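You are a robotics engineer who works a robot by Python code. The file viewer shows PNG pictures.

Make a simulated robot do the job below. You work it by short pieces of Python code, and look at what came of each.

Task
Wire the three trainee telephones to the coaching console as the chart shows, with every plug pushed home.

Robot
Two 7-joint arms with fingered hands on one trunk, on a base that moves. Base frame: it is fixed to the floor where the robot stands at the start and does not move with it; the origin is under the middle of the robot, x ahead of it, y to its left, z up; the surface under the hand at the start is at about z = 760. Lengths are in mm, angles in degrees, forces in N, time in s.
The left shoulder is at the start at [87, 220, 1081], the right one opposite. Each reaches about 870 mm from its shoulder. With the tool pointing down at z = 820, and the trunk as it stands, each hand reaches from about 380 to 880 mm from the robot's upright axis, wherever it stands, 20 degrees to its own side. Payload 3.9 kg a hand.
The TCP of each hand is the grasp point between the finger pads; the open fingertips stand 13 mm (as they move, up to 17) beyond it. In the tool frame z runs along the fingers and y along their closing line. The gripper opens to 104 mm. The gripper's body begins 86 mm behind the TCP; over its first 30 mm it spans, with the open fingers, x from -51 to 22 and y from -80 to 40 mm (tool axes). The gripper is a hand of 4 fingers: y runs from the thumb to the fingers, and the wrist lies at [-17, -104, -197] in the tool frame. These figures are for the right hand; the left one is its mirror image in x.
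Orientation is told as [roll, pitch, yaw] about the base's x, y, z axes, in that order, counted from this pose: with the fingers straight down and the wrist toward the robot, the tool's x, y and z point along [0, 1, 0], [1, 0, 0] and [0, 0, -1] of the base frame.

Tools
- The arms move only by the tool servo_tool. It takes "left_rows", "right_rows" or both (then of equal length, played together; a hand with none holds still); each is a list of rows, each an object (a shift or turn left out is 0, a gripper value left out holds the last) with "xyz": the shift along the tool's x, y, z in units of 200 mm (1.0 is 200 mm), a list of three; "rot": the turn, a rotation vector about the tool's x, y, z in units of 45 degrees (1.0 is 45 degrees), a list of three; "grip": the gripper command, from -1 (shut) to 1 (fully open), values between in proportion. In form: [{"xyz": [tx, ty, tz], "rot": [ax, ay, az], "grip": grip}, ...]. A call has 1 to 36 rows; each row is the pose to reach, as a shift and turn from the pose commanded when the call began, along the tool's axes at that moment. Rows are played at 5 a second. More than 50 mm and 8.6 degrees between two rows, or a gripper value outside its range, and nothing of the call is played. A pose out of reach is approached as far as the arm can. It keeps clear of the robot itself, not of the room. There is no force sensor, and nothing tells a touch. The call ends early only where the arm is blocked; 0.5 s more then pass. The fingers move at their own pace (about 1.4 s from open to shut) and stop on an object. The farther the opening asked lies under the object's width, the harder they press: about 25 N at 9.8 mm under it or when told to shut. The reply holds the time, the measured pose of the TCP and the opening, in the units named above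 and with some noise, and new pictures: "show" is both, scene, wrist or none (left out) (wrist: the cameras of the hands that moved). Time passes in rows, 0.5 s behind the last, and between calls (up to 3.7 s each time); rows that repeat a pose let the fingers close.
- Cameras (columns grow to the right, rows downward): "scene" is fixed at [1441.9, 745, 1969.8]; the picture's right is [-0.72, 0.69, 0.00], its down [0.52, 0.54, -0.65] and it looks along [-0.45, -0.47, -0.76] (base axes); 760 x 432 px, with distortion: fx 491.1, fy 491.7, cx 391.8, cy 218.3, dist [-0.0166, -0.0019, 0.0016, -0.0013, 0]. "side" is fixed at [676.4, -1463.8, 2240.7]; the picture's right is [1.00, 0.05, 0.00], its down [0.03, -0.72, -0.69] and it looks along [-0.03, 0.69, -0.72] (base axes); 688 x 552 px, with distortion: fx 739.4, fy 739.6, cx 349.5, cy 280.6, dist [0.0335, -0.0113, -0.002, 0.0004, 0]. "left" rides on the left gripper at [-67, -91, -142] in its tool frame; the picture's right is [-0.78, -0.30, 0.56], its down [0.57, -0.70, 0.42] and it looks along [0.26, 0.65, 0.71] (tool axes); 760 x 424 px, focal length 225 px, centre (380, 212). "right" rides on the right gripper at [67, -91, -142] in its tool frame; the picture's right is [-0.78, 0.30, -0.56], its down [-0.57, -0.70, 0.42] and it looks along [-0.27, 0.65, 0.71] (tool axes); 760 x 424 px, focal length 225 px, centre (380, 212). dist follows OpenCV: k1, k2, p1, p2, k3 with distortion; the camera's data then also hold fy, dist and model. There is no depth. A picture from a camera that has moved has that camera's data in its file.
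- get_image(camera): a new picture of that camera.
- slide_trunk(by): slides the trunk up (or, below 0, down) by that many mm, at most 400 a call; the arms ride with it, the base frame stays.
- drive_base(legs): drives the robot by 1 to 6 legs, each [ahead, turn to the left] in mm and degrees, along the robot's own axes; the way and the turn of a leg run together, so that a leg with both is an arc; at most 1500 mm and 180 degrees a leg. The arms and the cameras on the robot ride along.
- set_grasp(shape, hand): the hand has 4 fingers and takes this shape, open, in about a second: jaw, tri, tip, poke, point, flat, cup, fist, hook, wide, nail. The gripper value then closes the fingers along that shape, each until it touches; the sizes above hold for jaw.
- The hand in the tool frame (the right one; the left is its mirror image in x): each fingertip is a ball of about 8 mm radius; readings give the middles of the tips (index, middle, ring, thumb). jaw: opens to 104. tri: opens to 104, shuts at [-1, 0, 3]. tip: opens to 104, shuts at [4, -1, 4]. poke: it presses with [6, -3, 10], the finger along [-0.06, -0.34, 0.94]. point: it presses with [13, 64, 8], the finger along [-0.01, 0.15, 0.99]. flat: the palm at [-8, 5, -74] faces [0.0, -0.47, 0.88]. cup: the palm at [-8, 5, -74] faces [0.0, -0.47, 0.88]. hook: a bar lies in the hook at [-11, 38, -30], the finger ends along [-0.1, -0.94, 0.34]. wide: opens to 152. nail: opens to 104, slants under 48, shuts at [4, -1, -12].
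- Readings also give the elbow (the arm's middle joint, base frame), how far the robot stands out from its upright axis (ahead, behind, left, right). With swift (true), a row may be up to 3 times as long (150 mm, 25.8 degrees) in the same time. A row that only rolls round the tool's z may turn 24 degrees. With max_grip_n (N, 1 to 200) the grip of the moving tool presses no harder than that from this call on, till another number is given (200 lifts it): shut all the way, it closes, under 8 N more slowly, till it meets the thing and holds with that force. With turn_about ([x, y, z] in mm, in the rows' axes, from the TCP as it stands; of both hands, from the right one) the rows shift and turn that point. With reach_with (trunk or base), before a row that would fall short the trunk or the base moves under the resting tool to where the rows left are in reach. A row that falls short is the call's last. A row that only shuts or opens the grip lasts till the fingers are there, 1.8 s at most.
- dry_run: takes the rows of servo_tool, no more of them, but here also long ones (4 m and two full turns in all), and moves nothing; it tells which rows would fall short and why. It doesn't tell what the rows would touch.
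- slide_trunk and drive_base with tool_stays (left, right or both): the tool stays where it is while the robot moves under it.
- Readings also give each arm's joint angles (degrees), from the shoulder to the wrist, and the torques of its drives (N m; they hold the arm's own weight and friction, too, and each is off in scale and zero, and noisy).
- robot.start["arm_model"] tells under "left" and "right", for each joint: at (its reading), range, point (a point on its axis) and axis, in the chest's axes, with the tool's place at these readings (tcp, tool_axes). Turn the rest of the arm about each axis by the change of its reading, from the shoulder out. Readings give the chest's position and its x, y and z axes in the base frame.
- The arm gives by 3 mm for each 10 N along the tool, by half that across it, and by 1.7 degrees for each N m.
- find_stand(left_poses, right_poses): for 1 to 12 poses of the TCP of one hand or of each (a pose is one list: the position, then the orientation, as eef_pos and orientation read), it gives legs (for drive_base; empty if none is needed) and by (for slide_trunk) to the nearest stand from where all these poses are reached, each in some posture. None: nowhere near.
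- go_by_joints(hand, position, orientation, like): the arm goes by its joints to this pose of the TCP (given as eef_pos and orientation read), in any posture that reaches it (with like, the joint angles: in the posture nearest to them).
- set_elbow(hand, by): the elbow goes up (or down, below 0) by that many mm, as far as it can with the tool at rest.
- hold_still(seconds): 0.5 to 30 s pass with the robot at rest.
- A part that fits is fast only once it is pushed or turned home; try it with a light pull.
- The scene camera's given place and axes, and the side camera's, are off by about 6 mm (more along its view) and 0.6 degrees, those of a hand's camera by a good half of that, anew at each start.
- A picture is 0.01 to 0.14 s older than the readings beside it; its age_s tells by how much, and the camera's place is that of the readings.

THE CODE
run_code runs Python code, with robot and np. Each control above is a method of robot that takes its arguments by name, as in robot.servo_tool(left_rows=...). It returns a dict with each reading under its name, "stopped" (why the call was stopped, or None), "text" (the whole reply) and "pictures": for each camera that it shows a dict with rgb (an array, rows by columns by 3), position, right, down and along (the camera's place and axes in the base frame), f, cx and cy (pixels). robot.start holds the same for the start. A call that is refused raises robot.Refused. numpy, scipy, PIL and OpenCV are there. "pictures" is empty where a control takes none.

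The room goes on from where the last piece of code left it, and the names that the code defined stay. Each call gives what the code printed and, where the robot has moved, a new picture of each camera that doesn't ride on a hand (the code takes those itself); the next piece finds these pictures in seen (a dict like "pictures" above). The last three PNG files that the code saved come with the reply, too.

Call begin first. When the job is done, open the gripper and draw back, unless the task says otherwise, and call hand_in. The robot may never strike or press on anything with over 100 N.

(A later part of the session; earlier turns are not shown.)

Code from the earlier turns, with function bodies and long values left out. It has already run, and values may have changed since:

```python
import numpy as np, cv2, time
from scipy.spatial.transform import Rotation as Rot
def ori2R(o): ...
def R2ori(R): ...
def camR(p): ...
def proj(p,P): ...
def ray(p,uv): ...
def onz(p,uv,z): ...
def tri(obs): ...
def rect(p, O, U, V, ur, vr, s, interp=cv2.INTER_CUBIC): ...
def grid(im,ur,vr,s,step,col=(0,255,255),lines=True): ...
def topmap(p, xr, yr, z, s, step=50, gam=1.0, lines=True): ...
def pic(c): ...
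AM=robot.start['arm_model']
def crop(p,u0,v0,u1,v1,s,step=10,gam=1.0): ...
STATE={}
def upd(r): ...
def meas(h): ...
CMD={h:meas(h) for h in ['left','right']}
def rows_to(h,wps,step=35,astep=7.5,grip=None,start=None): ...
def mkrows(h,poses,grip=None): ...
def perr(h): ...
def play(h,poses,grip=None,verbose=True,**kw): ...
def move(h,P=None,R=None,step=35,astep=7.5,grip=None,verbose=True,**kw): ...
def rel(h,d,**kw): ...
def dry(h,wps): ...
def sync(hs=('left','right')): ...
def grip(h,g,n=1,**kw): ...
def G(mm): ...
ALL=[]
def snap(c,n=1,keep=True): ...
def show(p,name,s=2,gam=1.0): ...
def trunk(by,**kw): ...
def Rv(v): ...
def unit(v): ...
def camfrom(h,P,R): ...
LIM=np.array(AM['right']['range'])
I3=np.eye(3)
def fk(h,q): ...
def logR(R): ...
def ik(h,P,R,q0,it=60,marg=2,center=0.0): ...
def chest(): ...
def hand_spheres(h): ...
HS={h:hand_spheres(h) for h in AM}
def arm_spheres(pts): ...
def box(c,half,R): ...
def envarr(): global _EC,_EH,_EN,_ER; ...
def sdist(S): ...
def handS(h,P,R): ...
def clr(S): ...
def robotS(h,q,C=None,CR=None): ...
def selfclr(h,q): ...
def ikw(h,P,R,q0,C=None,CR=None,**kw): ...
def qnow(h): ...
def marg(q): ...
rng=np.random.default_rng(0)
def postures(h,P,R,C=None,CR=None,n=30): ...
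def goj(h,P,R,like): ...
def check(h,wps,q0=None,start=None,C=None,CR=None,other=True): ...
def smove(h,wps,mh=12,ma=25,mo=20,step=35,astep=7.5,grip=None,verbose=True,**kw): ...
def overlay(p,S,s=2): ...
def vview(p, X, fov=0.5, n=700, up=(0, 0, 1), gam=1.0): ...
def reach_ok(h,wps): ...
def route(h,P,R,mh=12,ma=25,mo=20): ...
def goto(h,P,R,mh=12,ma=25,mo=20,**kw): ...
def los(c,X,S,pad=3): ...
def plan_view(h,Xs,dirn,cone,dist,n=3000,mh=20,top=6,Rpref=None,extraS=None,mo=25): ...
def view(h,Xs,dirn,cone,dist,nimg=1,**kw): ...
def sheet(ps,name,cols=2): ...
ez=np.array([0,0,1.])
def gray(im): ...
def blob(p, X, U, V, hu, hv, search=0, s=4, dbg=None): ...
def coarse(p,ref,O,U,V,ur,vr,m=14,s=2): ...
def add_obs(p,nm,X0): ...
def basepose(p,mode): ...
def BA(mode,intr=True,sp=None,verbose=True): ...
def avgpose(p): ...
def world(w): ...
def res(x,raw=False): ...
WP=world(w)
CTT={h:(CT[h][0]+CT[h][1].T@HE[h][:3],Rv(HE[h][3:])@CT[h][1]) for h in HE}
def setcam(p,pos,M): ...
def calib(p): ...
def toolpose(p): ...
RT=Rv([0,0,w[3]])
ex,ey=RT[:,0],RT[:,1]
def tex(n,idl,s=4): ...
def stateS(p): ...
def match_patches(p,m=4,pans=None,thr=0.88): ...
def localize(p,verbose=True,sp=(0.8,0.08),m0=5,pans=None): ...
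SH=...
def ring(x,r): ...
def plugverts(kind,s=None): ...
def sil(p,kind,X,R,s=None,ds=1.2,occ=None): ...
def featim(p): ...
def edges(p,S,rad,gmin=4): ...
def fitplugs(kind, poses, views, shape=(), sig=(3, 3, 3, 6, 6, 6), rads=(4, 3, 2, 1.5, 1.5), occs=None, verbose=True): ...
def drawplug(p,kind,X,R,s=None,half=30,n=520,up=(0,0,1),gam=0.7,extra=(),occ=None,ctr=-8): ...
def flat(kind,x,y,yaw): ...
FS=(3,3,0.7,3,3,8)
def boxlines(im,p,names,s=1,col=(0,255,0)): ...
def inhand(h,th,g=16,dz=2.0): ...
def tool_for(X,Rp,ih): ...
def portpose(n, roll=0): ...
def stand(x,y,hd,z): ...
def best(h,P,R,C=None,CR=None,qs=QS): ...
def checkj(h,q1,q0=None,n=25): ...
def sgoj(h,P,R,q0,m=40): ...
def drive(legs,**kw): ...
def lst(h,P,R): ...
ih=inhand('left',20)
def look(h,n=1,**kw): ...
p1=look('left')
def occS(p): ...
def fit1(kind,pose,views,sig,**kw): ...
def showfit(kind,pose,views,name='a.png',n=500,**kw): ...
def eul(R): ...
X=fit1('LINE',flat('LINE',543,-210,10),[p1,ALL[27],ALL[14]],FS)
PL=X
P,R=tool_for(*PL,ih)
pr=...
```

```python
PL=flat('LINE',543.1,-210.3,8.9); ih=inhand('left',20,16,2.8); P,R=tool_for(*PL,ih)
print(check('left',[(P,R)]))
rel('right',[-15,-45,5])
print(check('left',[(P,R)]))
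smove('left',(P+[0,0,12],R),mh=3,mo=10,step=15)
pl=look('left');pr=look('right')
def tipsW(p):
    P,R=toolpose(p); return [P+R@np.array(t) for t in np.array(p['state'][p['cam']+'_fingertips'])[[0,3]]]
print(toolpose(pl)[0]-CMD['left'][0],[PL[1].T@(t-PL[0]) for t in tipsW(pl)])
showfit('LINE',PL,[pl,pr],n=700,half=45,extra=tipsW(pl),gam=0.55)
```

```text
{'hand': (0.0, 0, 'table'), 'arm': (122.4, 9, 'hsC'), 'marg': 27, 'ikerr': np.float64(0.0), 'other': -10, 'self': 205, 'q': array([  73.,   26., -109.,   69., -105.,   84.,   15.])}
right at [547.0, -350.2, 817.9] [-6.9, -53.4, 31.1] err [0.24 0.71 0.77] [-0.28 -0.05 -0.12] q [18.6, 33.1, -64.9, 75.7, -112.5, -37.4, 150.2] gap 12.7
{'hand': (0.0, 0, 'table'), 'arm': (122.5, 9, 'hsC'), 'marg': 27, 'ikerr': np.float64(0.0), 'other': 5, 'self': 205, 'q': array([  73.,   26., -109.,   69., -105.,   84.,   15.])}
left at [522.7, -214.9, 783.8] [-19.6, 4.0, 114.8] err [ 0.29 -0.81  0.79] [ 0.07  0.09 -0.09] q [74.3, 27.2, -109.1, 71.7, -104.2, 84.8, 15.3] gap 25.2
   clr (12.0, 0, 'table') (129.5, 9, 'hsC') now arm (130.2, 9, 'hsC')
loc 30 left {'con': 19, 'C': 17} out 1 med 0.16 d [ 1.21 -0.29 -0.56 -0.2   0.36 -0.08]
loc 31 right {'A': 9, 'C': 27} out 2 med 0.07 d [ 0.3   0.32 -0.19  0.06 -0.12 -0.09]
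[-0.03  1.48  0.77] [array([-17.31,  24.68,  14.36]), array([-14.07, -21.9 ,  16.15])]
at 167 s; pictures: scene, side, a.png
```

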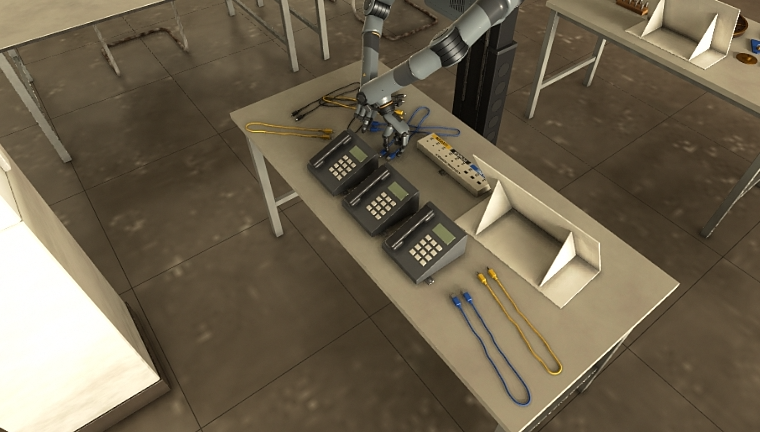

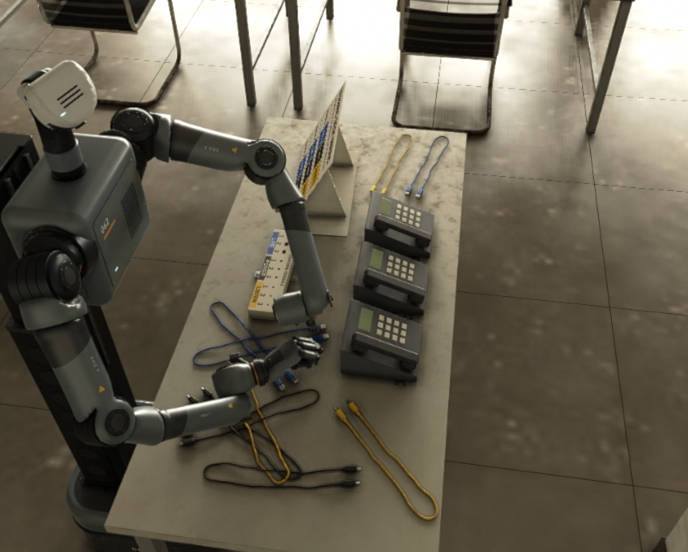

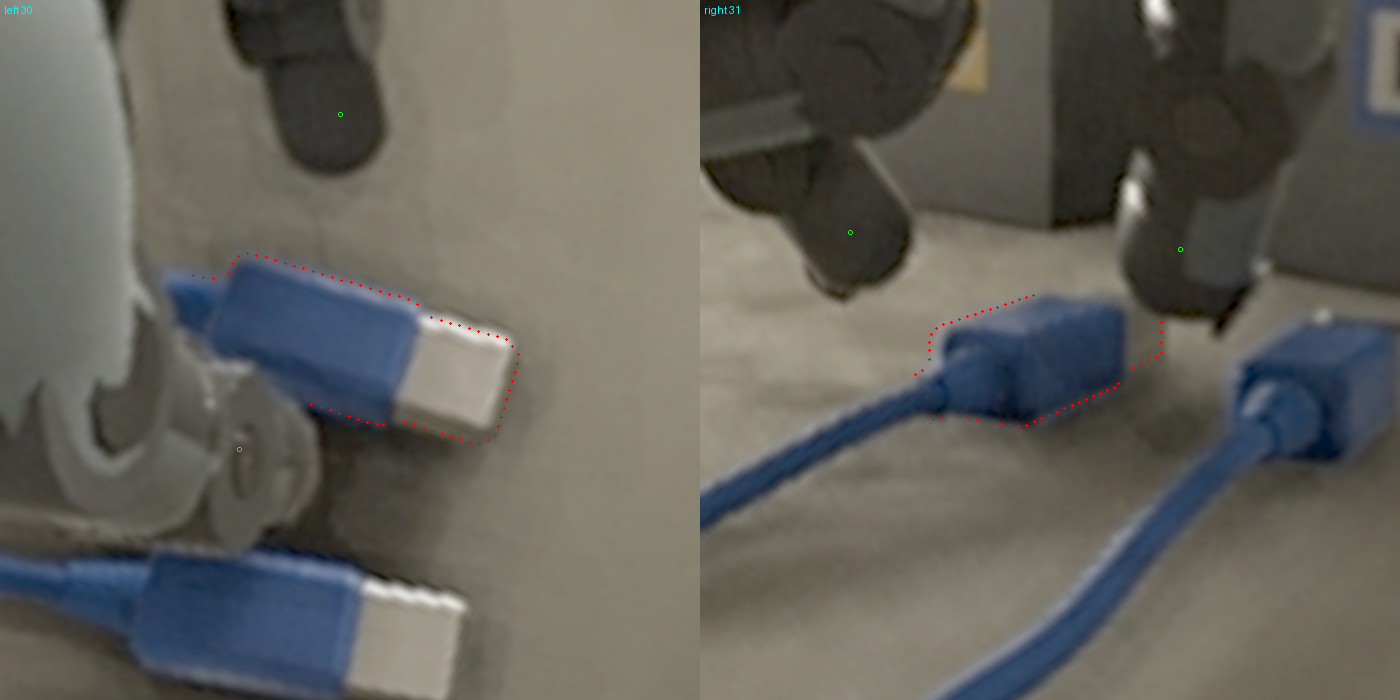

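```python
rel('right',[-5,-12,0],verbose=False)
tq0=np.array(STATE['left_joint torques'])
move('left',P+[0,-0.8,-0.3],R,step=4)
print(np.array(STATE['left_joint torques'])-tq0)
grip('left',-1,2); print(STATE['left_finger_gap'],STATE['left_fingertips'],perr('left'),np.array(STATE['left_joint torques'])-tq0)
pl=look('left');pr=look('right')
X=fit1('LINE',PL,[pl,pr],(2,2,1,4,4,6)); print(X[0],eul(X[1]),[X[1].T@(t-X[0]) for t in tipsW(pl)])
showfit('LINE',X,[pl,pr],n=700,half=35,extra=tipsW(pl),gam=0.55)
```

```text
left at [522.9, -214.9, 773.2] [-19.7, 3.8, 114.7] err [ 0.49 -0.01  2.49] [ 0.29  0.08 -0.18] q [73.1, 25.8, -109.4, 69.4, -104.7, 84.2, 15.0] gap 25.8
[-1.63 -0.93 -0.5   0.08  0.13 -0.71 -0.14]
10.0 [[-8.1, 9.9, 4.3], [11.3, -4.0, -47.3], [30.7, -7.5, -55.1], [-0.5, -13.6, 2.9]] (array([ 0.29, -0.71,  1.99]), array([-0.02,  0.05, -0.09])) [-2.21  0.35 -1.19  0.37  0.21 -0.33 -0.1 ]
loc 32 left {'con': 22, 'C': 17} out 1 med 0.21 d [ 1.27  0.58 -0.42 -0.22  0.42 -0.14]
loc 33 right {'A': 7, 'C': 28} out 0 med 0.07 d [ 0.29  0.5   0.07  0.06 -0.07 -0.03]
fit LINE [(32, 26, 67), (33, 29, 31)] dx [-2.74 -2.19  0.77  1.59  3.85 -5.73] sd [0.15 0.14 0.2  1.4  0.92 0.6 ] {}
[ 540.83 -214.07  766.6 ] [1.4  3.92 3.22] [array([-13.33,  13.99,   2.94]), array([-15.67, -10.49,   3.06])]
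at 171 s; pictures: scene, side, a.png
```

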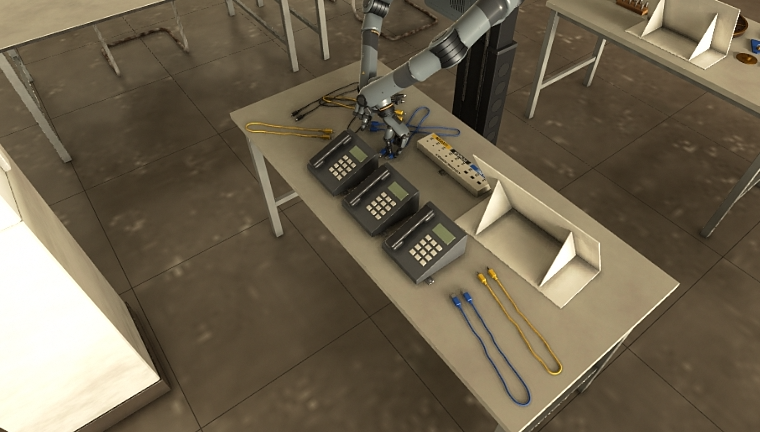

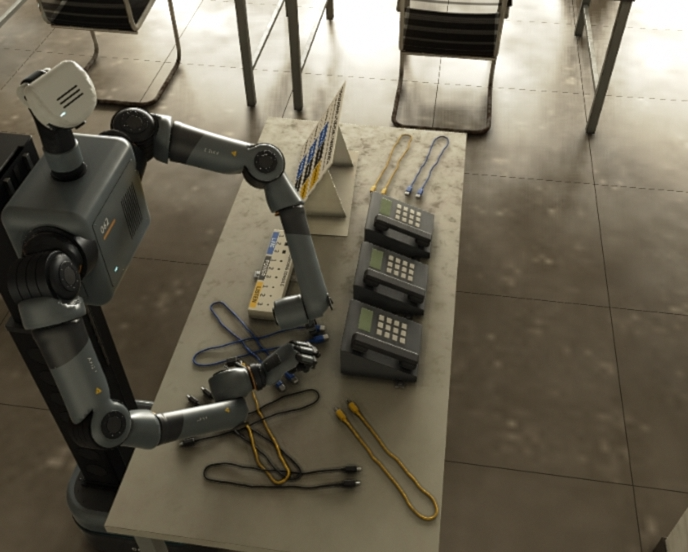

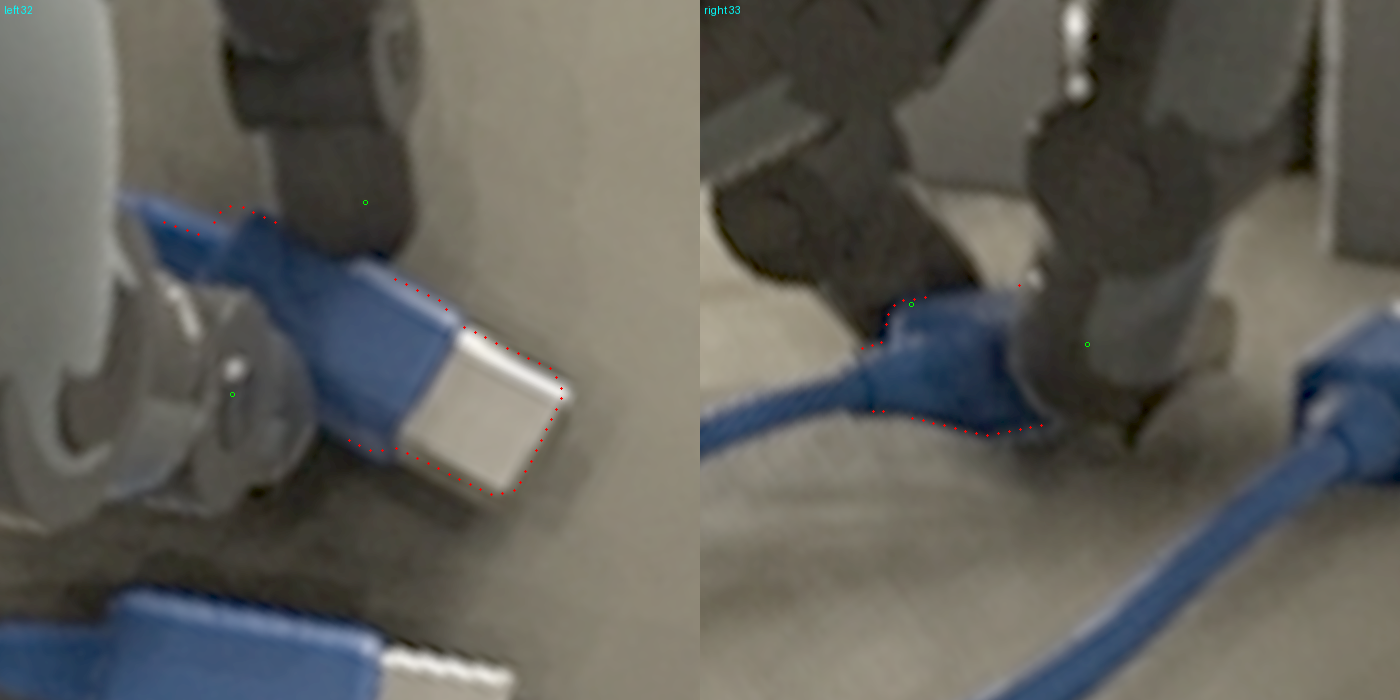

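```python
print(pl['state']['left_fingertips'])
for i in range(2):
    upd(robot.hold_still(seconds=1)); print(STATE['left_finger_gap'],STATE['left_fingertips'])
Pt,Rt=toolpose(pl); IH=(Rt.T@(X[0]-Pt),Rt.T@X[1])
rel('left',[0,0,32],step=8); print(STATE['left_finger_gap'],STATE['left_fingertips'])
pl=look('left');pr=look('right')
def plugW(p,ih):
    P,R=toolpose(p); return P+R@ih[0],R@ih[1]
def toIH(p,X):
    P,R=toolpose(p); return R.T@(X[0]-P),R.T@X[1]
X=plugW(pl,IH)
X=fit1('LINE',X,[pl,pr],(2,2,2,6,6,6)); print(X[0],eul(X[1]),[X[1].T@(t-X[0]) for t in tipsW(pl)],STATE['left_fingertips'])
showfit('LINE',X,[pl,pr],n=700,half=35,extra=tipsW(pl),gam=0.55)
```

```text
[[-8.1, 9.9, 4.3], [10.5, -2.3, -52.4], [29.4, -6.4, -60.0], [3.1, -11.9, 2.2]]
7.9 [[-8.1, 9.9, 4.3], [10.5, -2.4, -57.7], [30.6, -4.8, -64.4], [1.5, -12.7, 1.5]]
7.9 [[-8.1, 9.9, 4.3], [10.5, -2.4, -57.7], [29.9, -5.0, -65.1], [1.5, -12.7, 1.5]]
left at [522.4, -215.5, 803.8] [-19.5, 4.1, 114.8] err [-0.01 -0.61  1.09] [-0.07  0.14 -0.09] q [76.4, 29.2, -108.5, 75.2, -103.3, 86.2, 15.9] gap 9.5
9.5 [[-8.1, 9.9, 4.3], [11.0, -2.8, -56.7], [30.3, -3.7, -64.6], [-3.3, -15.0, 2.8]]
loc 34 left {'con': 19, 'C': 15} out 0 med 0.15 d [ 0.72  0.74 -0.23 -0.16  0.28 -0.08]
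loc 35 right {'A': 15, 'B': 4, 'C': 28} out 5 med 0.08 d [ 0.43  0.62  0.24  0.07 -0.09 -0.04]
fit LINE [(34, 38, 69), (35, 21, 29)] dx [ 3.45  1.08  0.2  -0.88 -2.84 13.39] sd [0.14 0.16 0.24 1.92 1.44 0.76] {}
[ 543.09 -210.03  797.95] [ 1.19  0.82 16.49] [array([-13.52,  13.61,   3.1 ]), array([-14.89, -11.69,   5.  ])] [[-8.1, 9.9, 4.3], [11.0, -2.8, -56.7], [29.8, -5.1, -65.2], [-1.6, -15.1, 2.5]]
at 175 s; pictures: scene, side, a.png
```

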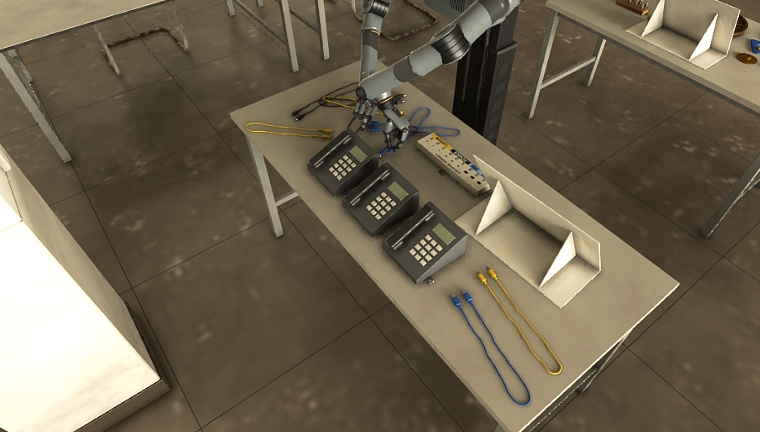

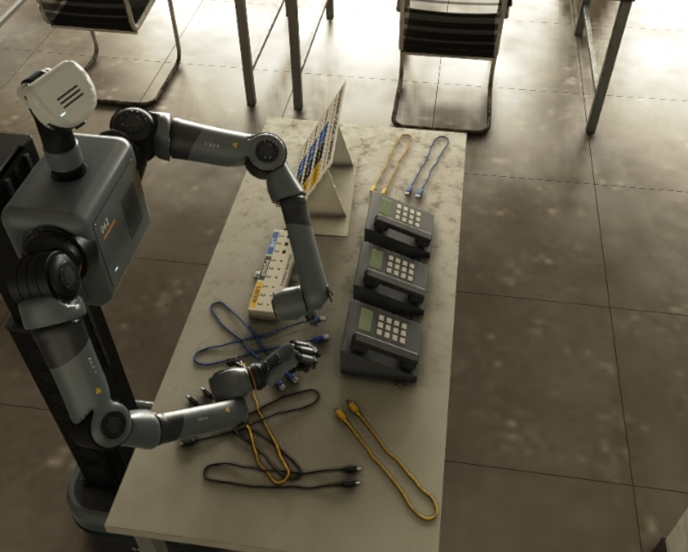

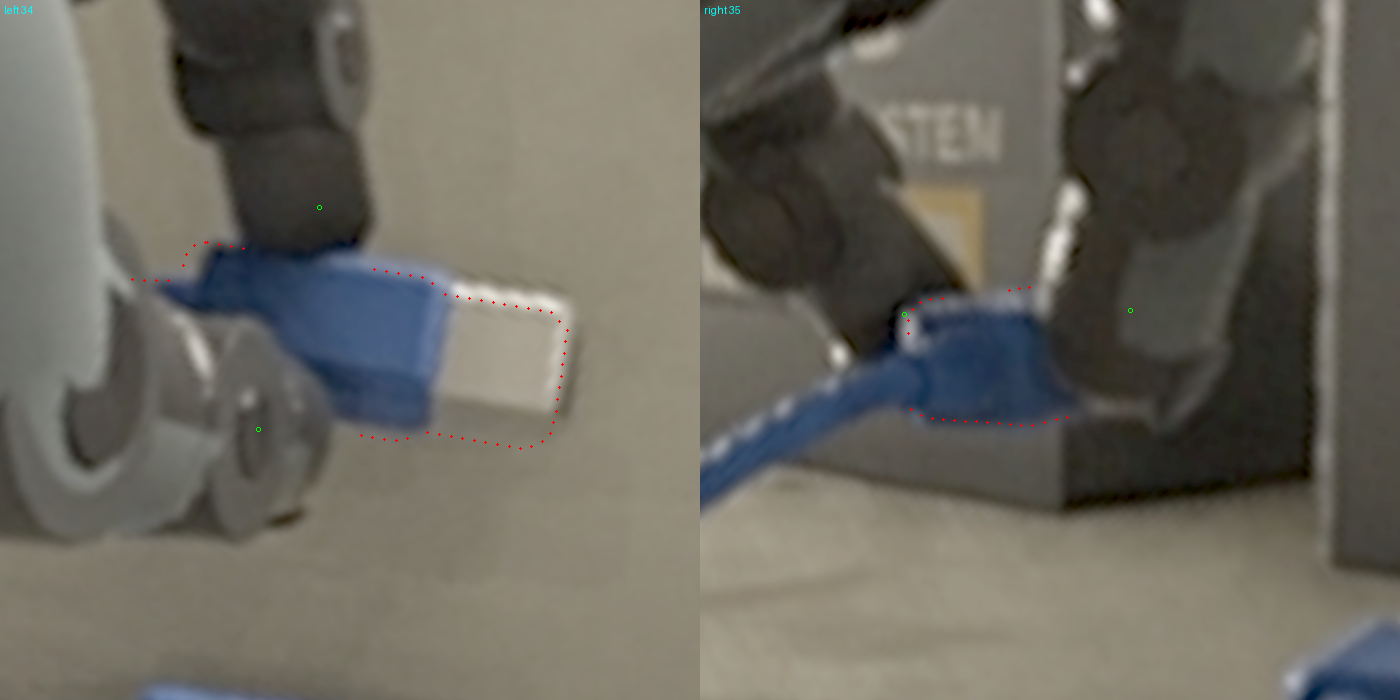

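```python
ims=[]
for i in range(8):
    upd(robot.hold_still(seconds=0.7)); p=snap('left',keep=False); print(STATE['t'],STATE['left_finger_gap'],STATE['left_fingertips'])
    ims.append(np.array(crop(p,355,215,445,305,4,20,gam=0.6)))
sheet(ims,'a.png',4)
```

```text
176.4 10.0 [[-8.1, 9.9, 4.3], [11.0, -2.8, -56.7], [29.8, -5.1, -65.2], [-0.5, -13.8, 2.2]]
177.1 10.0 [[-8.1, 9.9, 4.3], [11.0, -2.8, -56.7], [29.8, -5.1, -65.2], [0.1, -13.6, 2.1]]
177.8 10.0 [[-8.1, 9.9, 4.3], [11.0, -2.8, -56.7], [29.8, -5.1, -65.2], [0.1, -13.6, 2.1]]
178.5 10.0 [[-8.1, 9.9, 4.3], [11.0, -2.8, -56.7], [29.8, -5.1, -65.2], [0.1, -13.6, 2.1]]
179.2 10.0 [[-8.1, 9.9, 4.3], [11.0, -2.8, -56.7], [29.8, -5.1, -65.2], [0.1, -13.6, 2.1]]
179.9 10.0 [[-8.1, 9.9, 4.3], [11.0, -2.8, -56.7], [29.8, -5.1, -65.2], [0.1, -13.6, 2.1]]
180.6 10.0 [[-8.1, 9.9, 4.3], [11.0, -2.8, -56.7], [29.8, -5.1, -65.2], [0.1, -13.6, 2.1]]
181.3 10.0 [[-8.1, 9.9, 4.3], [11.0, -2.8, -56.7], [29.8, -5.1, -65.2], [0.1, -13.6, 2.1]]
at 181 s; pictures: scene, side, a.png
```

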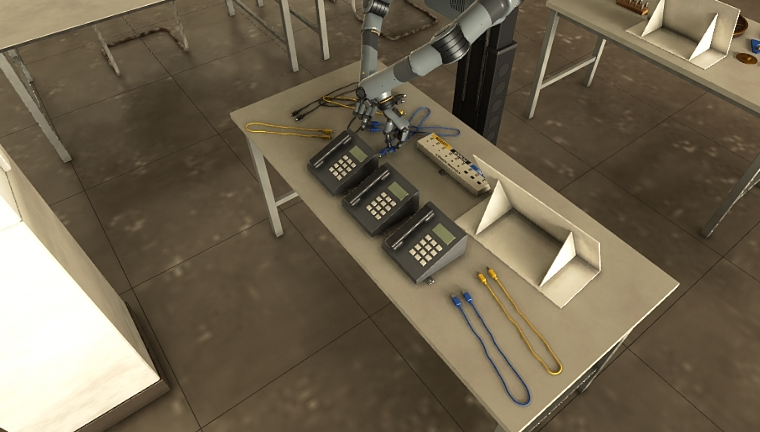

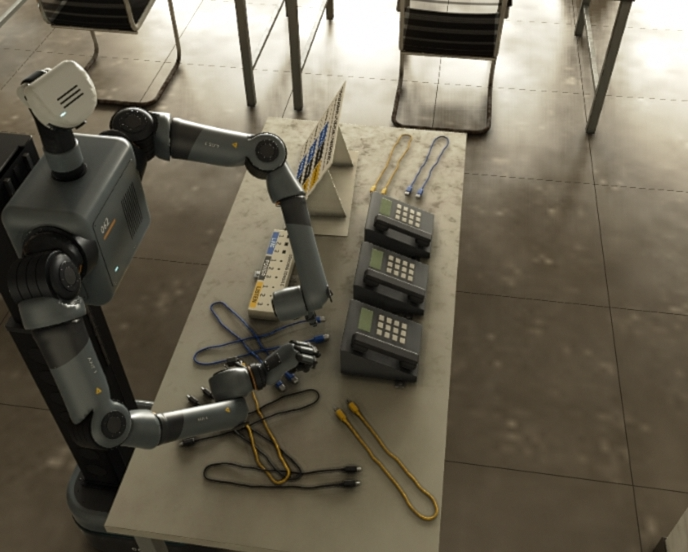

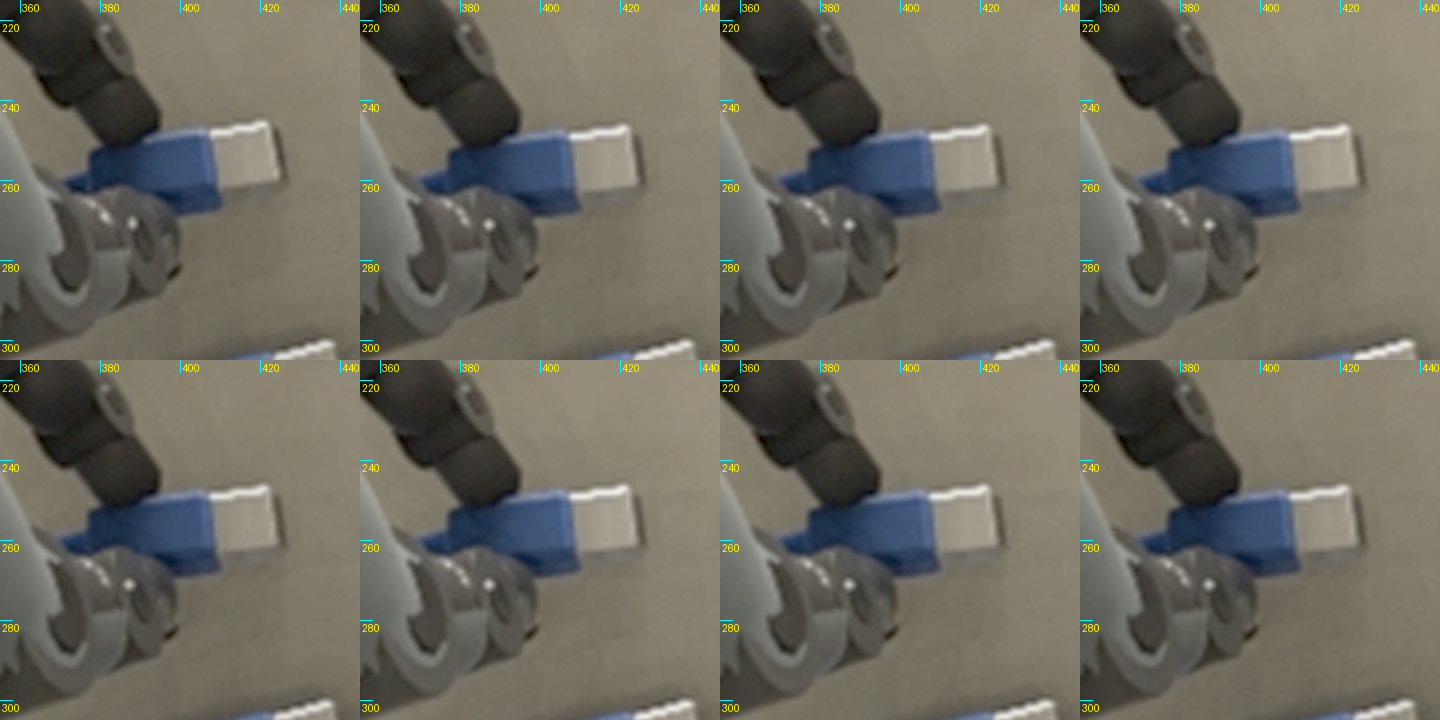

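```python
pl=look('left');pr=look('right')
X=fit1('LINE',plugW(pl,toIH(ALL[34],X)),[pl,pr],(2,2,2,5,5,6)); IH=toIH(pl,X); print(X[0],eul(X[1]))
def target(n,kind,gap,roll=0):
    X,R=portpose(n,roll); return X-R[:,0]*(SH[kind]['ln']+gap),R
rel('right',[-20,-50,10],verbose=False)
P,R=tool_for(*target('CLINE','LINE',8),IH)
smove('left',(P,R),mh=8,mo=10,step=15)
Xt=WP['CLINE']-ex*8
pr=view('right',[Xt,Xt-ex*8],[-0.5,-0.85,0.15],15,(120,200),Rpref=CMD['right'][1],extraS=handS('left',P,R),mo=18,mh=15,n=8000)
pl=look('left'); localize(pr)
X=fit1('LINE',plugW(pl,IH),[pl,pr],(2,2,2,5,5,5)); print(X[0],eul(X[1]))
showfit('LINE',X,[pl,pr],n=700,half=35,extra=[WP['CLINE']],gam=0.55,ctr=5); show(pr,'b.png',1.5)
```

```text
loc 36 left {'con': 20, 'C': 15} out 0 med 0.13 d [ 0.7   0.76 -0.18 -0.19  0.29 -0.08]
loc 37 right {'A': 14, 'B': 3, 'C': 28} out 5 med 0.09 d [ 0.44  0.62  0.29  0.08 -0.09 -0.03]
fit LINE [(36, 38, 68), (37, 27, 34)] dx [-1.41  0.38 -0.16  0.8   0.78 -4.76] sd [0.14 0.13 0.2  1.22 1.18 0.67] {}
[ 541.86 -211.05  797.5 ] [ 1.88  1.74 11.75]
left at [576.4, -214.2, 804.2] [-20.6, 5.9, 97.1] err [ 0.88 -1.08  0.77] [-0.07  0.06  0.12] q [79.1, 31.3, -111.2, 75.6, -111.2, 77.7, 2.4] gap 10.0
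   clr (27.2, 0, 'phC') (136.1, 9, 'hsC') now arm (136.3, 9, 'hsC')
no view
loc 38 left {'con': 13} out 0 med 0.12 d [-0.57  0.21  0.96 -0.04  0.12  0.02]
Traceback (most recent call last):
  File "code39", line 11, in <module>
    pl=look('left'); localize(pr)
                     ~~~~~~~~^^^^
  File "code24", line 35, in localize
    calib(p); pos0,M0=p['cal']; x=np.zeros(6); p['loc']=0
    ~~~~~^^^
  File "code23", line 34, in calib
    if p['cam'] not in HE: return p
       ~^^^^^^^
TypeError: 'NoneType' object is not subscriptable
at 185 s; pictures: scene, side
```

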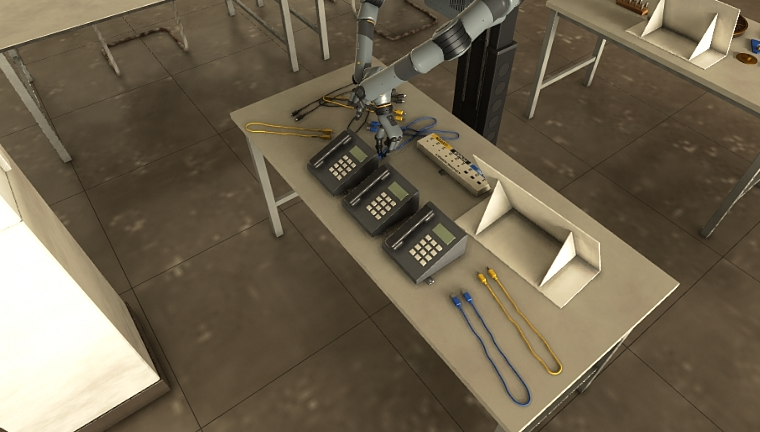

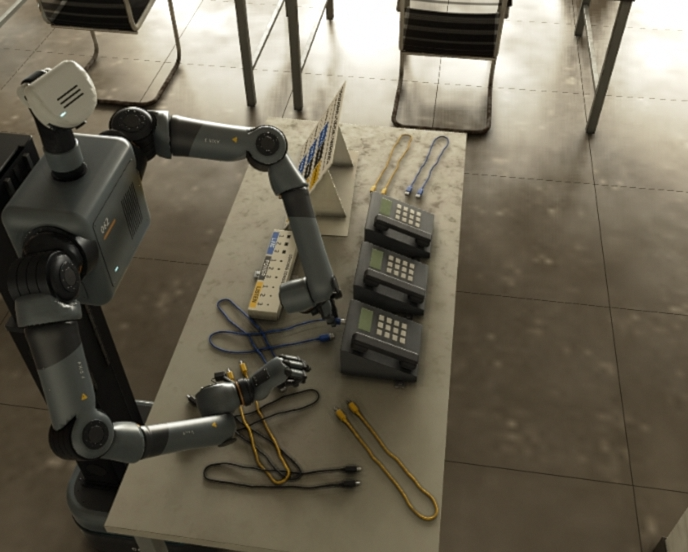

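```python
show(pl,'a.png',1.5)
A=ALL
oC=WP['CPOWER']
for uv in [(575,250.5),(623.5,262.5),(669.5,400),(605.5,383.5)]:
    d=ray(A[28],uv); 
    print([ (RT.T@(onz(A[28],uv,z)-oC)).round(1) for z in (838,848)])
# search slope and height of the top face by photo-consistency on the display
def topface(n,z0,sl): 
    t=np.radians(sl); return WP[n+'POWER']+ez*z0,-ey,-(np.cos(t)*ex-np.sin(t)*ez)
vs=[(28,'C'),(27,'C'),(3,'C'),(3,'B'),(1,'B'),(30,'C'),(36,'C')]
def cost(x,vs,ur,vr):
    I=[gray(rect(A[i],*topface(n,*x),ur,vr,1.5)) for i,n in vs]; I=[(a-a.mean())/a.std() for a in I]; return np.var(I,0).mean()
from scipy.optimize import minimize
bst=min(((cost((z,s),vs[:5],(-75,15),(-60,-15)),z,s) for z in range(48,66) for s in range(8,26,2)))
r=minimize(cost,bst[1:],args=(vs[:5],(-75,15),(-60,-15)),method='Nelder-Mead'); print(bst,r.x,r.fun); TF=r.x
sheet([np.array(grid(rect(A[i],*topface(n,*TF),(-90,90),(-190,10),2),(-90,90),(-190,10),2,20,lines=False)) for i,n in vs+[(38,'C')]],'b.png',4)
```

```text
[array([35.8, 70.3, 39.8]), array([31.1, 65.4, 49.8])]
[array([59.6, 65.2, 39.8]), array([53.6, 60.5, 49.8])]
[array([59.4, -3.2, 39.8]), array([53.4, -3.7, 49.8])]
[array([35.7, -2.7, 39.8]), array([31. , -3.3, 49.8])]
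(np.float32(0.059309065), 55, 18) [55.06 17.93] 0.05913730338215828
at 185 s; pictures: a.png, b.png
```

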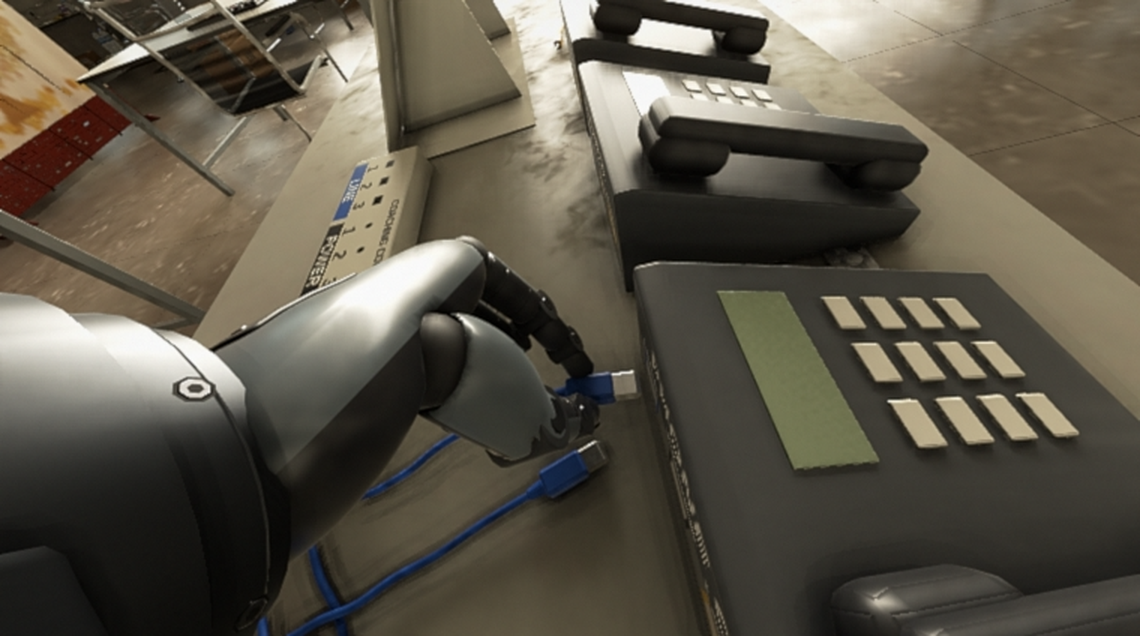

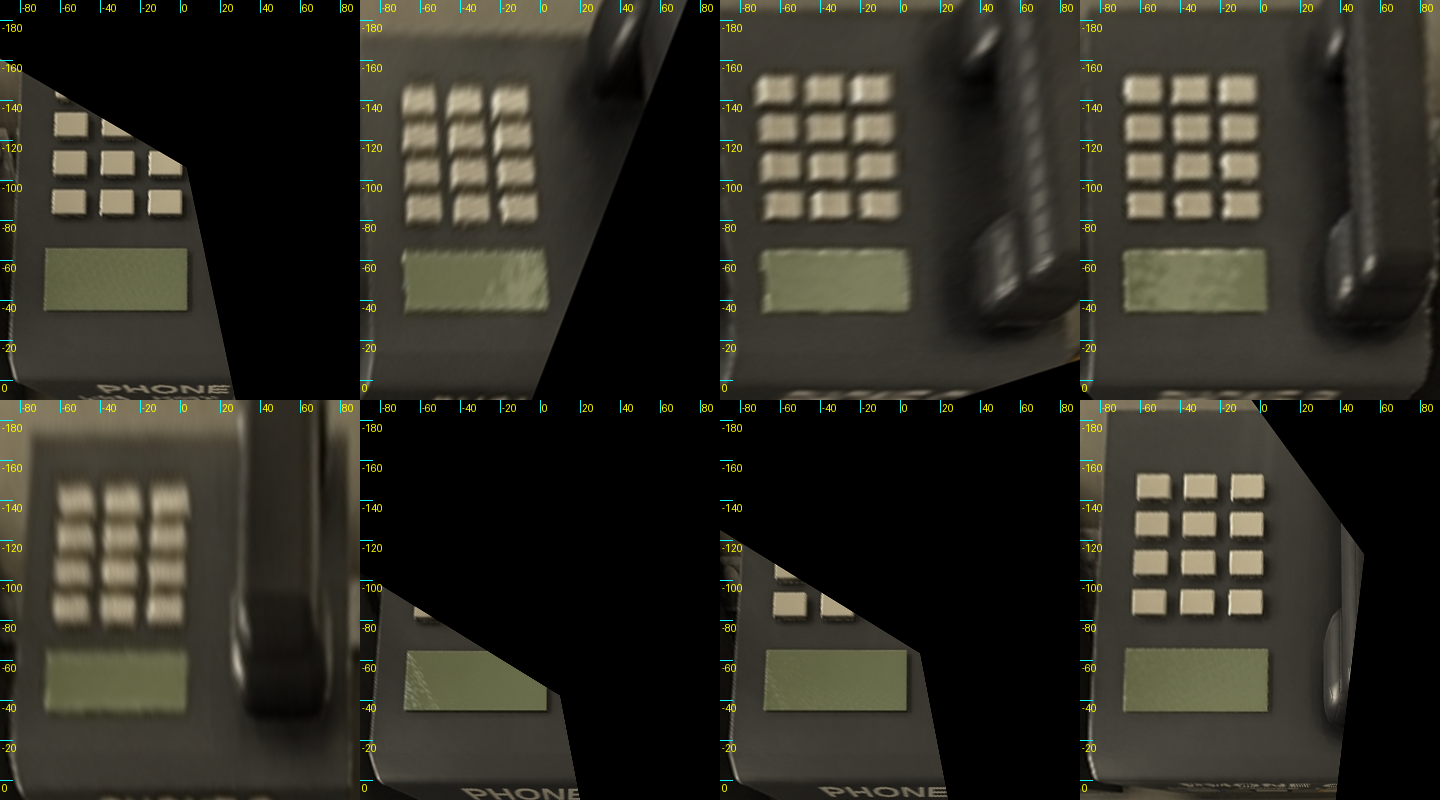

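```python
def pairclr(S,So): return (np.linalg.norm(S[:,None,:3]-So[None,:,:3],axis=2)-S[:,None,3]-So[None,:,3]).min()
def losd(c,X,S):
    d=X-c; L=np.linalg.norm(d); d=d/L; t=np.clip((S[:,:3]-c)@d,0,L)
    return (np.linalg.norm(c+t[:,None]*d-S[:,:3],axis=1)-S[:,3]).min()
def opt_view(h,Xs,dirn,So=None,cone=15,dmin=90,mh=22,mo=18,starts=5,iters=700,Sblock=None,Xown=(),q0s=None):
    # joint-space search; score: resolution at the target, near the wished direction
    Xs=np.atleast_2d(np.array(Xs,float)); X=Xs.mean(0); dirn=unit(dirn); o='left' if h=='right' else 'right'
    So=robotS(o,qnow(o)) if So is None else So; Sblock=So if Sblock is None else Sblock; C,CR=chest(); nh=len(HS[h]); qn=qnow(h)
    Xall=np.r_[Xs,np.array(Xown).reshape(-1,3)]
    def cost(q):
        Pq,Rq,pts,axs=fk(h,q); P=C+CR@Pq;R=CR@Rq; A_=arm_spheres(pts); A_[:,:3]=C+A_[:,:3]@CR.T; S=np.r_[handS(h,P,R),A_]
        c=P+R@CTT[h][0]; M=CTT[h][1]@R.T; Q=(Xall-c)@M.T; pen=0
        ax=np.degrees(np.arctan2(np.abs(Q[:,0]),Q[:,2])); ay=np.degrees(np.arctan2(np.abs(Q[:,1]),Q[:,2]))
        pen+=np.maximum(ax-55,0).max()*2+np.maximum(ay-38,0).max()*2
        pen+=max(0,4-min(losd(c,x,S[:nh-3]) for x in Xall))*2+max(0,1.5-min(losd(c,x,Sblock) for x in Xs))*4
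        D=sdist(S); pen+=max(0,mh-D[:nh].min())+max(0,35-D[nh:].min())+max(0,mo-pairclr(S,So))+max(0,12-marg(q))
        d=c-X; L=np.linalg.norm(d); ang=np.degrees(np.arccos(np.clip(d@dirn/L,-1,1))); pen+=max(0,dmin-L)
        Sl=np.r_[S[:nh],S[nh+3:]]; dd=np.abs((Sl[:,:3]-C)@CR-[-30,0,-300])-[150,145,430]
        pen+=max(0,25-(np.linalg.norm(np.maximum(dd,0),axis=1)+np.minimum(dd.max(1),0)-Sl[:,3]).min())
        cz=max(Q[0,2]/np.linalg.norm(Q[0]),0.55)
        return pen*0.2+np.log(L*cz**1.3)+0.02*max(0,ang-cone)+0.002*ang+0.0004*np.abs(q-qn).sum(),pen,P,R,L,ang
    out=[]
    for s in range(starts):
        q=qn.copy() if s==0 else np.clip(qn+rng.normal(size=7)*[25,25,25,20,50,35,50],LIM[:,0]+15,LIM[:,1]-15)
        if q0s is not None and 0<s<=len(q0s): q=np.array(q0s[s-1],float)
        # start with the camera at about the right place
        Pq,Rq,_,_=fk(h,q); R=CR@Rq; q,e=ikw(h,X+dirn*200-R@CTT[h][0],R,q,marg=12)
        f=lambda x:cost(np.clip(x,LIM[:,0],LIM[:,1]))[0]
        m=q; Cv=np.diag(np.array([4,4,5,5,12,10,12.])**2); bq,bc=q,f(q)
        for g in range(iters//20):
            Z=rng.multivariate_normal(m,Cv,20); fs=np.array([f(z) for z in Z]); k=np.argsort(fs)[:6]
            if fs[k[0]]<bc: bq,bc=Z[k[0]],fs[k[0]]
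            Dv=Z[k]-m; Cv=0.72*Cv+0.30*Dv.T@Dv/6; m=Z[k].mean(0)
        out.append(cost(bq)+(bq,))
    out.sort(key=lambda o:o[0]); return out
def oview(h,Xs,dirn,allow_j=True,**kw):
    res=opt_view(h,Xs,dirn,**kw)
    for c,pen,P,R,L,ang,q in res:
        print('  cand %.2f pen %.1f L %.0f ang %.0f'%(c,pen,L,ang),P.round(),R2ori(R).round(),q.round())
        if pen>5: continue
        w=route2(h,P,R)
        if w is not None:
            smove(h,w,mh=10,ma=20,mo=8,verbose=False); return True
    print('no view'); return False
def route2(h,P,R,mh=10,ma=20,mo=8):
    Pc,Rc=CMD[h]; sg=-1 if h=='right' else 1; cands=[[(P,R)]]
    for d in ([0,sg*60,30],[-50,sg*60,50],[0,sg*130,80],[-40,sg*160,140],[0,0,60],[0,0,150]):
        d=np.array(d,float); cands+=[[(P+d,R),(P,R)],[(Pc+d,Rc),(P+d,R),(P,R)]]
    for w in cands:
        c=check(h,w)
        if c['hand'][0]>=mh and c['arm'][0]>=ma and c['other']>=mo and c['ikerr']<2 and reach_ok(h,w): return w
    return None
t0=time.time()
res=opt_view('right',[Xt,Xt-ex*6],[-0.5,-0.85,0.1],Xown=[WP['CPOWER'],WP['CLINE']+ez*30])
for c,pen,P,R,L,ang,q in res: print('  cand %.2f pen %.1f L %.0f ang %.0f'%(c,pen,L,ang),P.round(),R2ori(R).round(),q.round(),(P+R@CTT['right'][0]).round())
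print(time.time()-t0)
```

```text
cand 4.66 pen 0.0 L 205 ang 7 [ 681. -360.  920.] [-75. -55.  94.] [  63.   24. -117.   48.  -83.  -74.  149.] [ 524. -404.  827.]
  cand 4.68 pen 0.0 L 210 ang 9 [ 678. -353.  929.] [-74. -52.  96.] [  46.   30.  -75.   54. -125.  -54.  151.] [ 523. -408.  837.]
  cand 4.77 pen 0.0 L 233 ang 10 [ 662. -377.  934.] [-66. -46.  79.] [  35.   36.  -64.   72. -117.  -38.  131.] [ 491. -411.  863.]
  cand 5.34 pen 0.0 L 323 ang 23 [ 569. -465.  823.] [ 51.  -8. -40.] [ -2.  27. -41.  89. -55. -27. 143.] [ 433. -444.  952.]
  cand 6.63 pen 0.0 L 320 ang 60 [ 460. -227.  904.] [-47. -68.  57.] [  51.   10. -120.   76.  -62.  -99.  117.] [ 287. -211.  833.]
5.7385454177856445
at 185 s; pictures: none, as the robot has not moved
```

```python
c,pen,P,R,L,ang,q=res[1]
w=route2('right',P,R); print(None if w is None else check('right',w))
smove('right',w,mh=10,ma=20,mo=8)
pl=look('left'); pr=look('right')
X=fit1('LINE',plugW(pl,IH),[pl,pr],(2,2,2,5,5,5)); print(X[0],eul(X[1]))
showfit('LINE',X,[pl,pr],n=700,half=35,extra=[WP['CLINE']],gam=0.55,ctr=5); show(pr,'b.png',1.5)
```

```text
{'hand': (14.0, 0, 'hsC'), 'arm': (69.0, 9, 'table'), 'marg': 18, 'ikerr': np.float64(0.0), 'other': 20, 'self': 138, 'q': array([  42.,   29.,  -67.,   55., -134.,  -50.,  153.])}
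right at [677.0, -353.3, 930.1] [-74.6, -52.1, 95.9] err [-1.16 -0.28  1.53] [ 0.2  -0.12  0.17] q [41.8, 28.9, -67.6, 55.3, -133.7, -50.9, 153.6] gap 12.7
   clr (14.0, 0, 'hsC') (69.0, 9, 'table') now arm (94.9, 9, 'table')
loc 39 left {'con': 12} out 0 med 0.12 d [-0.66  0.17  1.44 -0.04  0.14 -0.02]
loc 40 right {'C': 14} out 8 med 0.28 d [ 0.29  0.25 -0.62  0.05 -0.09 -0.13]
fit LINE [(39, 40, 69), (40, 84, 114)] dx [ 2.35  0.5  -1.34  1.6  -0.79 -1.06] sd [0.08 0.11 0.09 0.4  0.35 0.45] {}
[ 597.7  -216.48  798.49] [ 1.66 -0.68 -7.35]
at 188 s; pictures: scene, side, a.png, b.png
```

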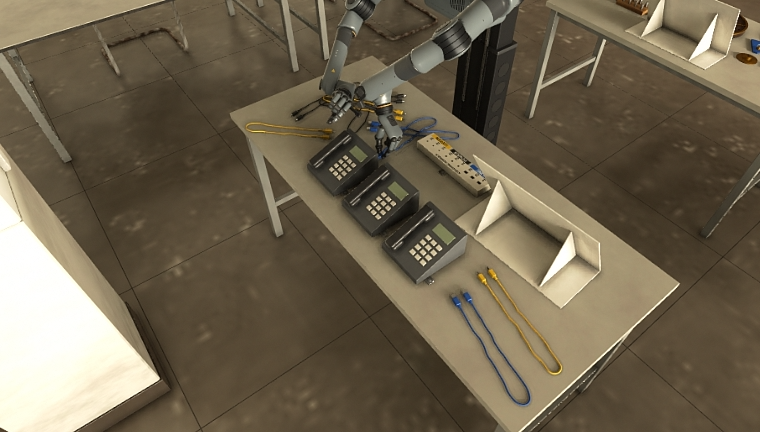

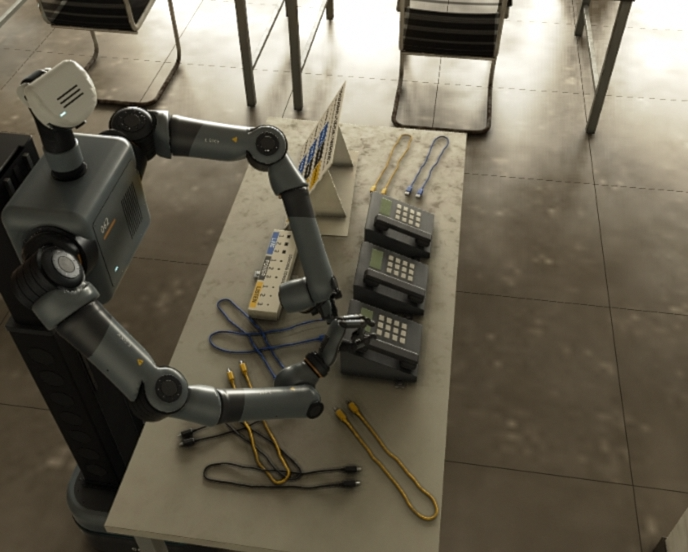

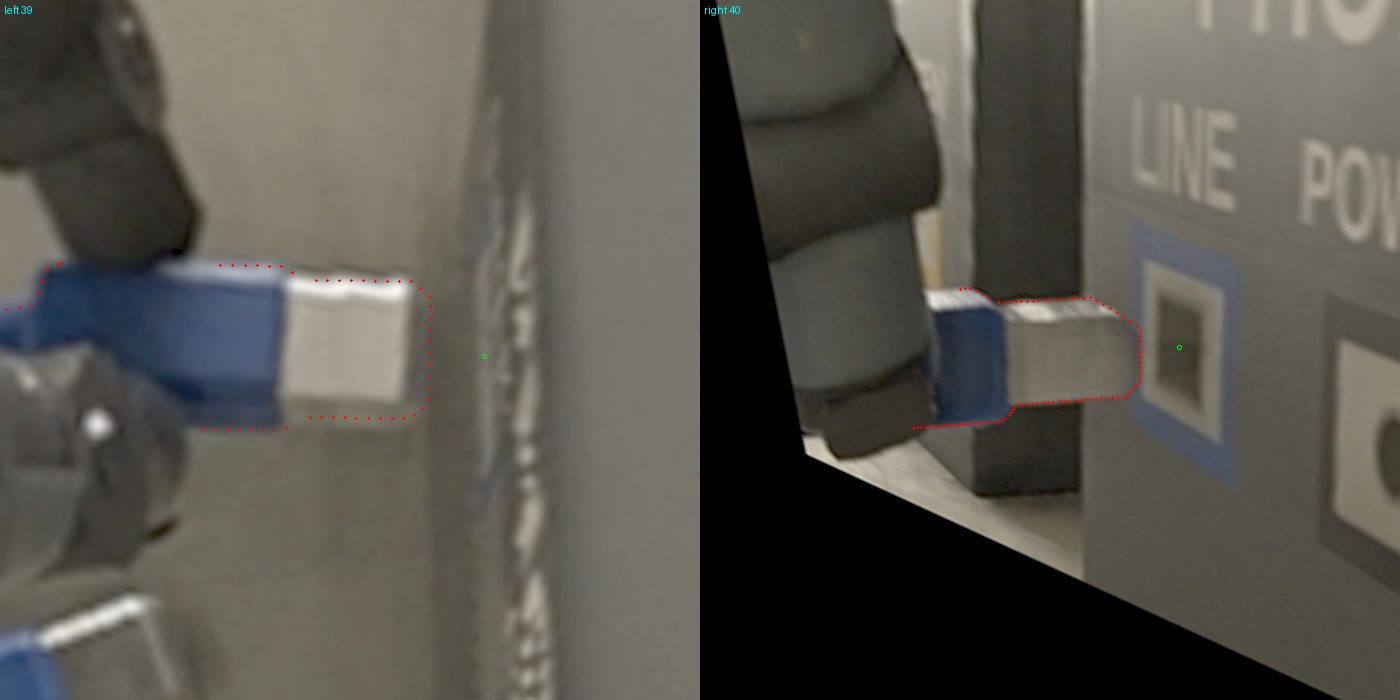

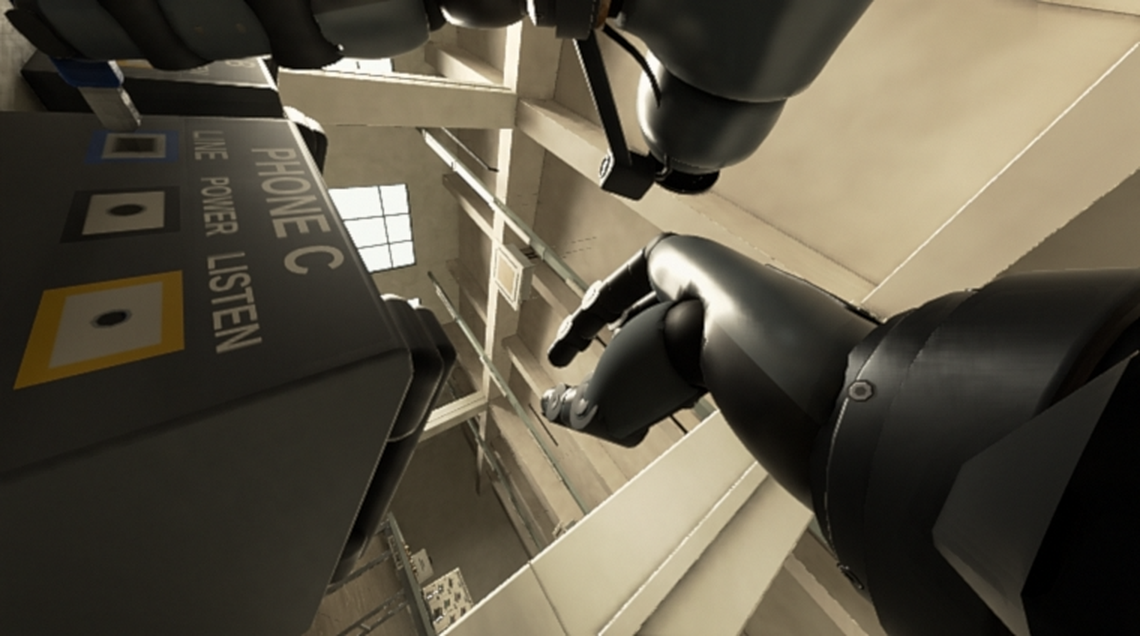

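```python
J=dict(h='left',o='right',kind='LINE',port='CLINE',roll=0,IH=toIH(pl,X))
def porterr(X):
    Xp,Rp=portpose(J['port'],J['roll']); ln=SH[J['kind']]['ln']
    tip=Rp.T@(X[0]+X[1][:,0]*ln-Xp); ang=np.degrees(logR(Rp.T@X[1]))
    return tip,ang
def measure(sig=(1.5,1.5,1.5,4,4,4),both=True,n=1,rads=(3,2,1.5,1.5),verbose=True):
    h=J['h']; upd(robot.hold_still(seconds=0.5)); p=localize(snap(h,n),verbose); vs=[p]
    if both: vs.append(localize(snap(J['o'],n),verbose))
    X=fit1(J['kind'],plugW(p,J['IH']),vs,sig,rads=rads,verbose=verbose); J['X']=X; J['vs']=vs; J['IH']=toIH(p,X)
    tip,ang=porterr(X); print('   TIP (in, y, z)',tip,'ANG',ang,'fingers',np.array(STATE[h+'_fingertips'])[[0,3]].ravel(),'perr',perr(h)[0]); return X
def showJ(name='a.png',n=600,half=30,ctr=3,**kw): showfit(J['kind'],J['X'],J['vs'],name,n=n,half=half,extra=[WP[J['port']]],gam=0.55,ctr=ctr,**kw)
def correct(gap,rot=True,gain=1.0):
    h=J['h']; X=J['X']; Xt,Rt=target(J['port'],J['kind'],gap,J['roll']); ln=SH[J['kind']]['ln']
    if J['kind']!='LINE':
        v=np.cross(X[1][:,0],Rt[:,0]); dR=Rot.from_rotvec(v*gain).as_matrix()
    else: dR=Rot.from_rotvec(logR(Rt@X[1].T)*gain).as_matrix()
    if not rot: dR=I3
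    tip=X[0]+X[1][:,0]*ln; tt=Xt+Rt[:,0]*ln; Pc,Rc=CMD[h]
    move(h,tt+dR@(Pc-tip),dR@Rc,step=5,astep=2,verbose=False)
print(porterr(X))
correct(2.5); measure(); showJ()
```

```text
(array([-5.51,  0.4 ,  0.45]), array([ 1.65, -0.69, -1.27]))
Traceback (most recent call last):
  File "code43", line 22, in <module>
    correct(2.5); measure(); showJ()
    ~~~~~~~^^^^^
  File "code43", line 14, in correct
    h=J['h']; X=J['X']; Xt,Rt=target(J['port'],J['kind'],gap,J['roll']); ln=SH[J['kind']]['ln']
                ~^^^^^
KeyError: 'X'
at 188 s; pictures: none, as the robot has not moved
```

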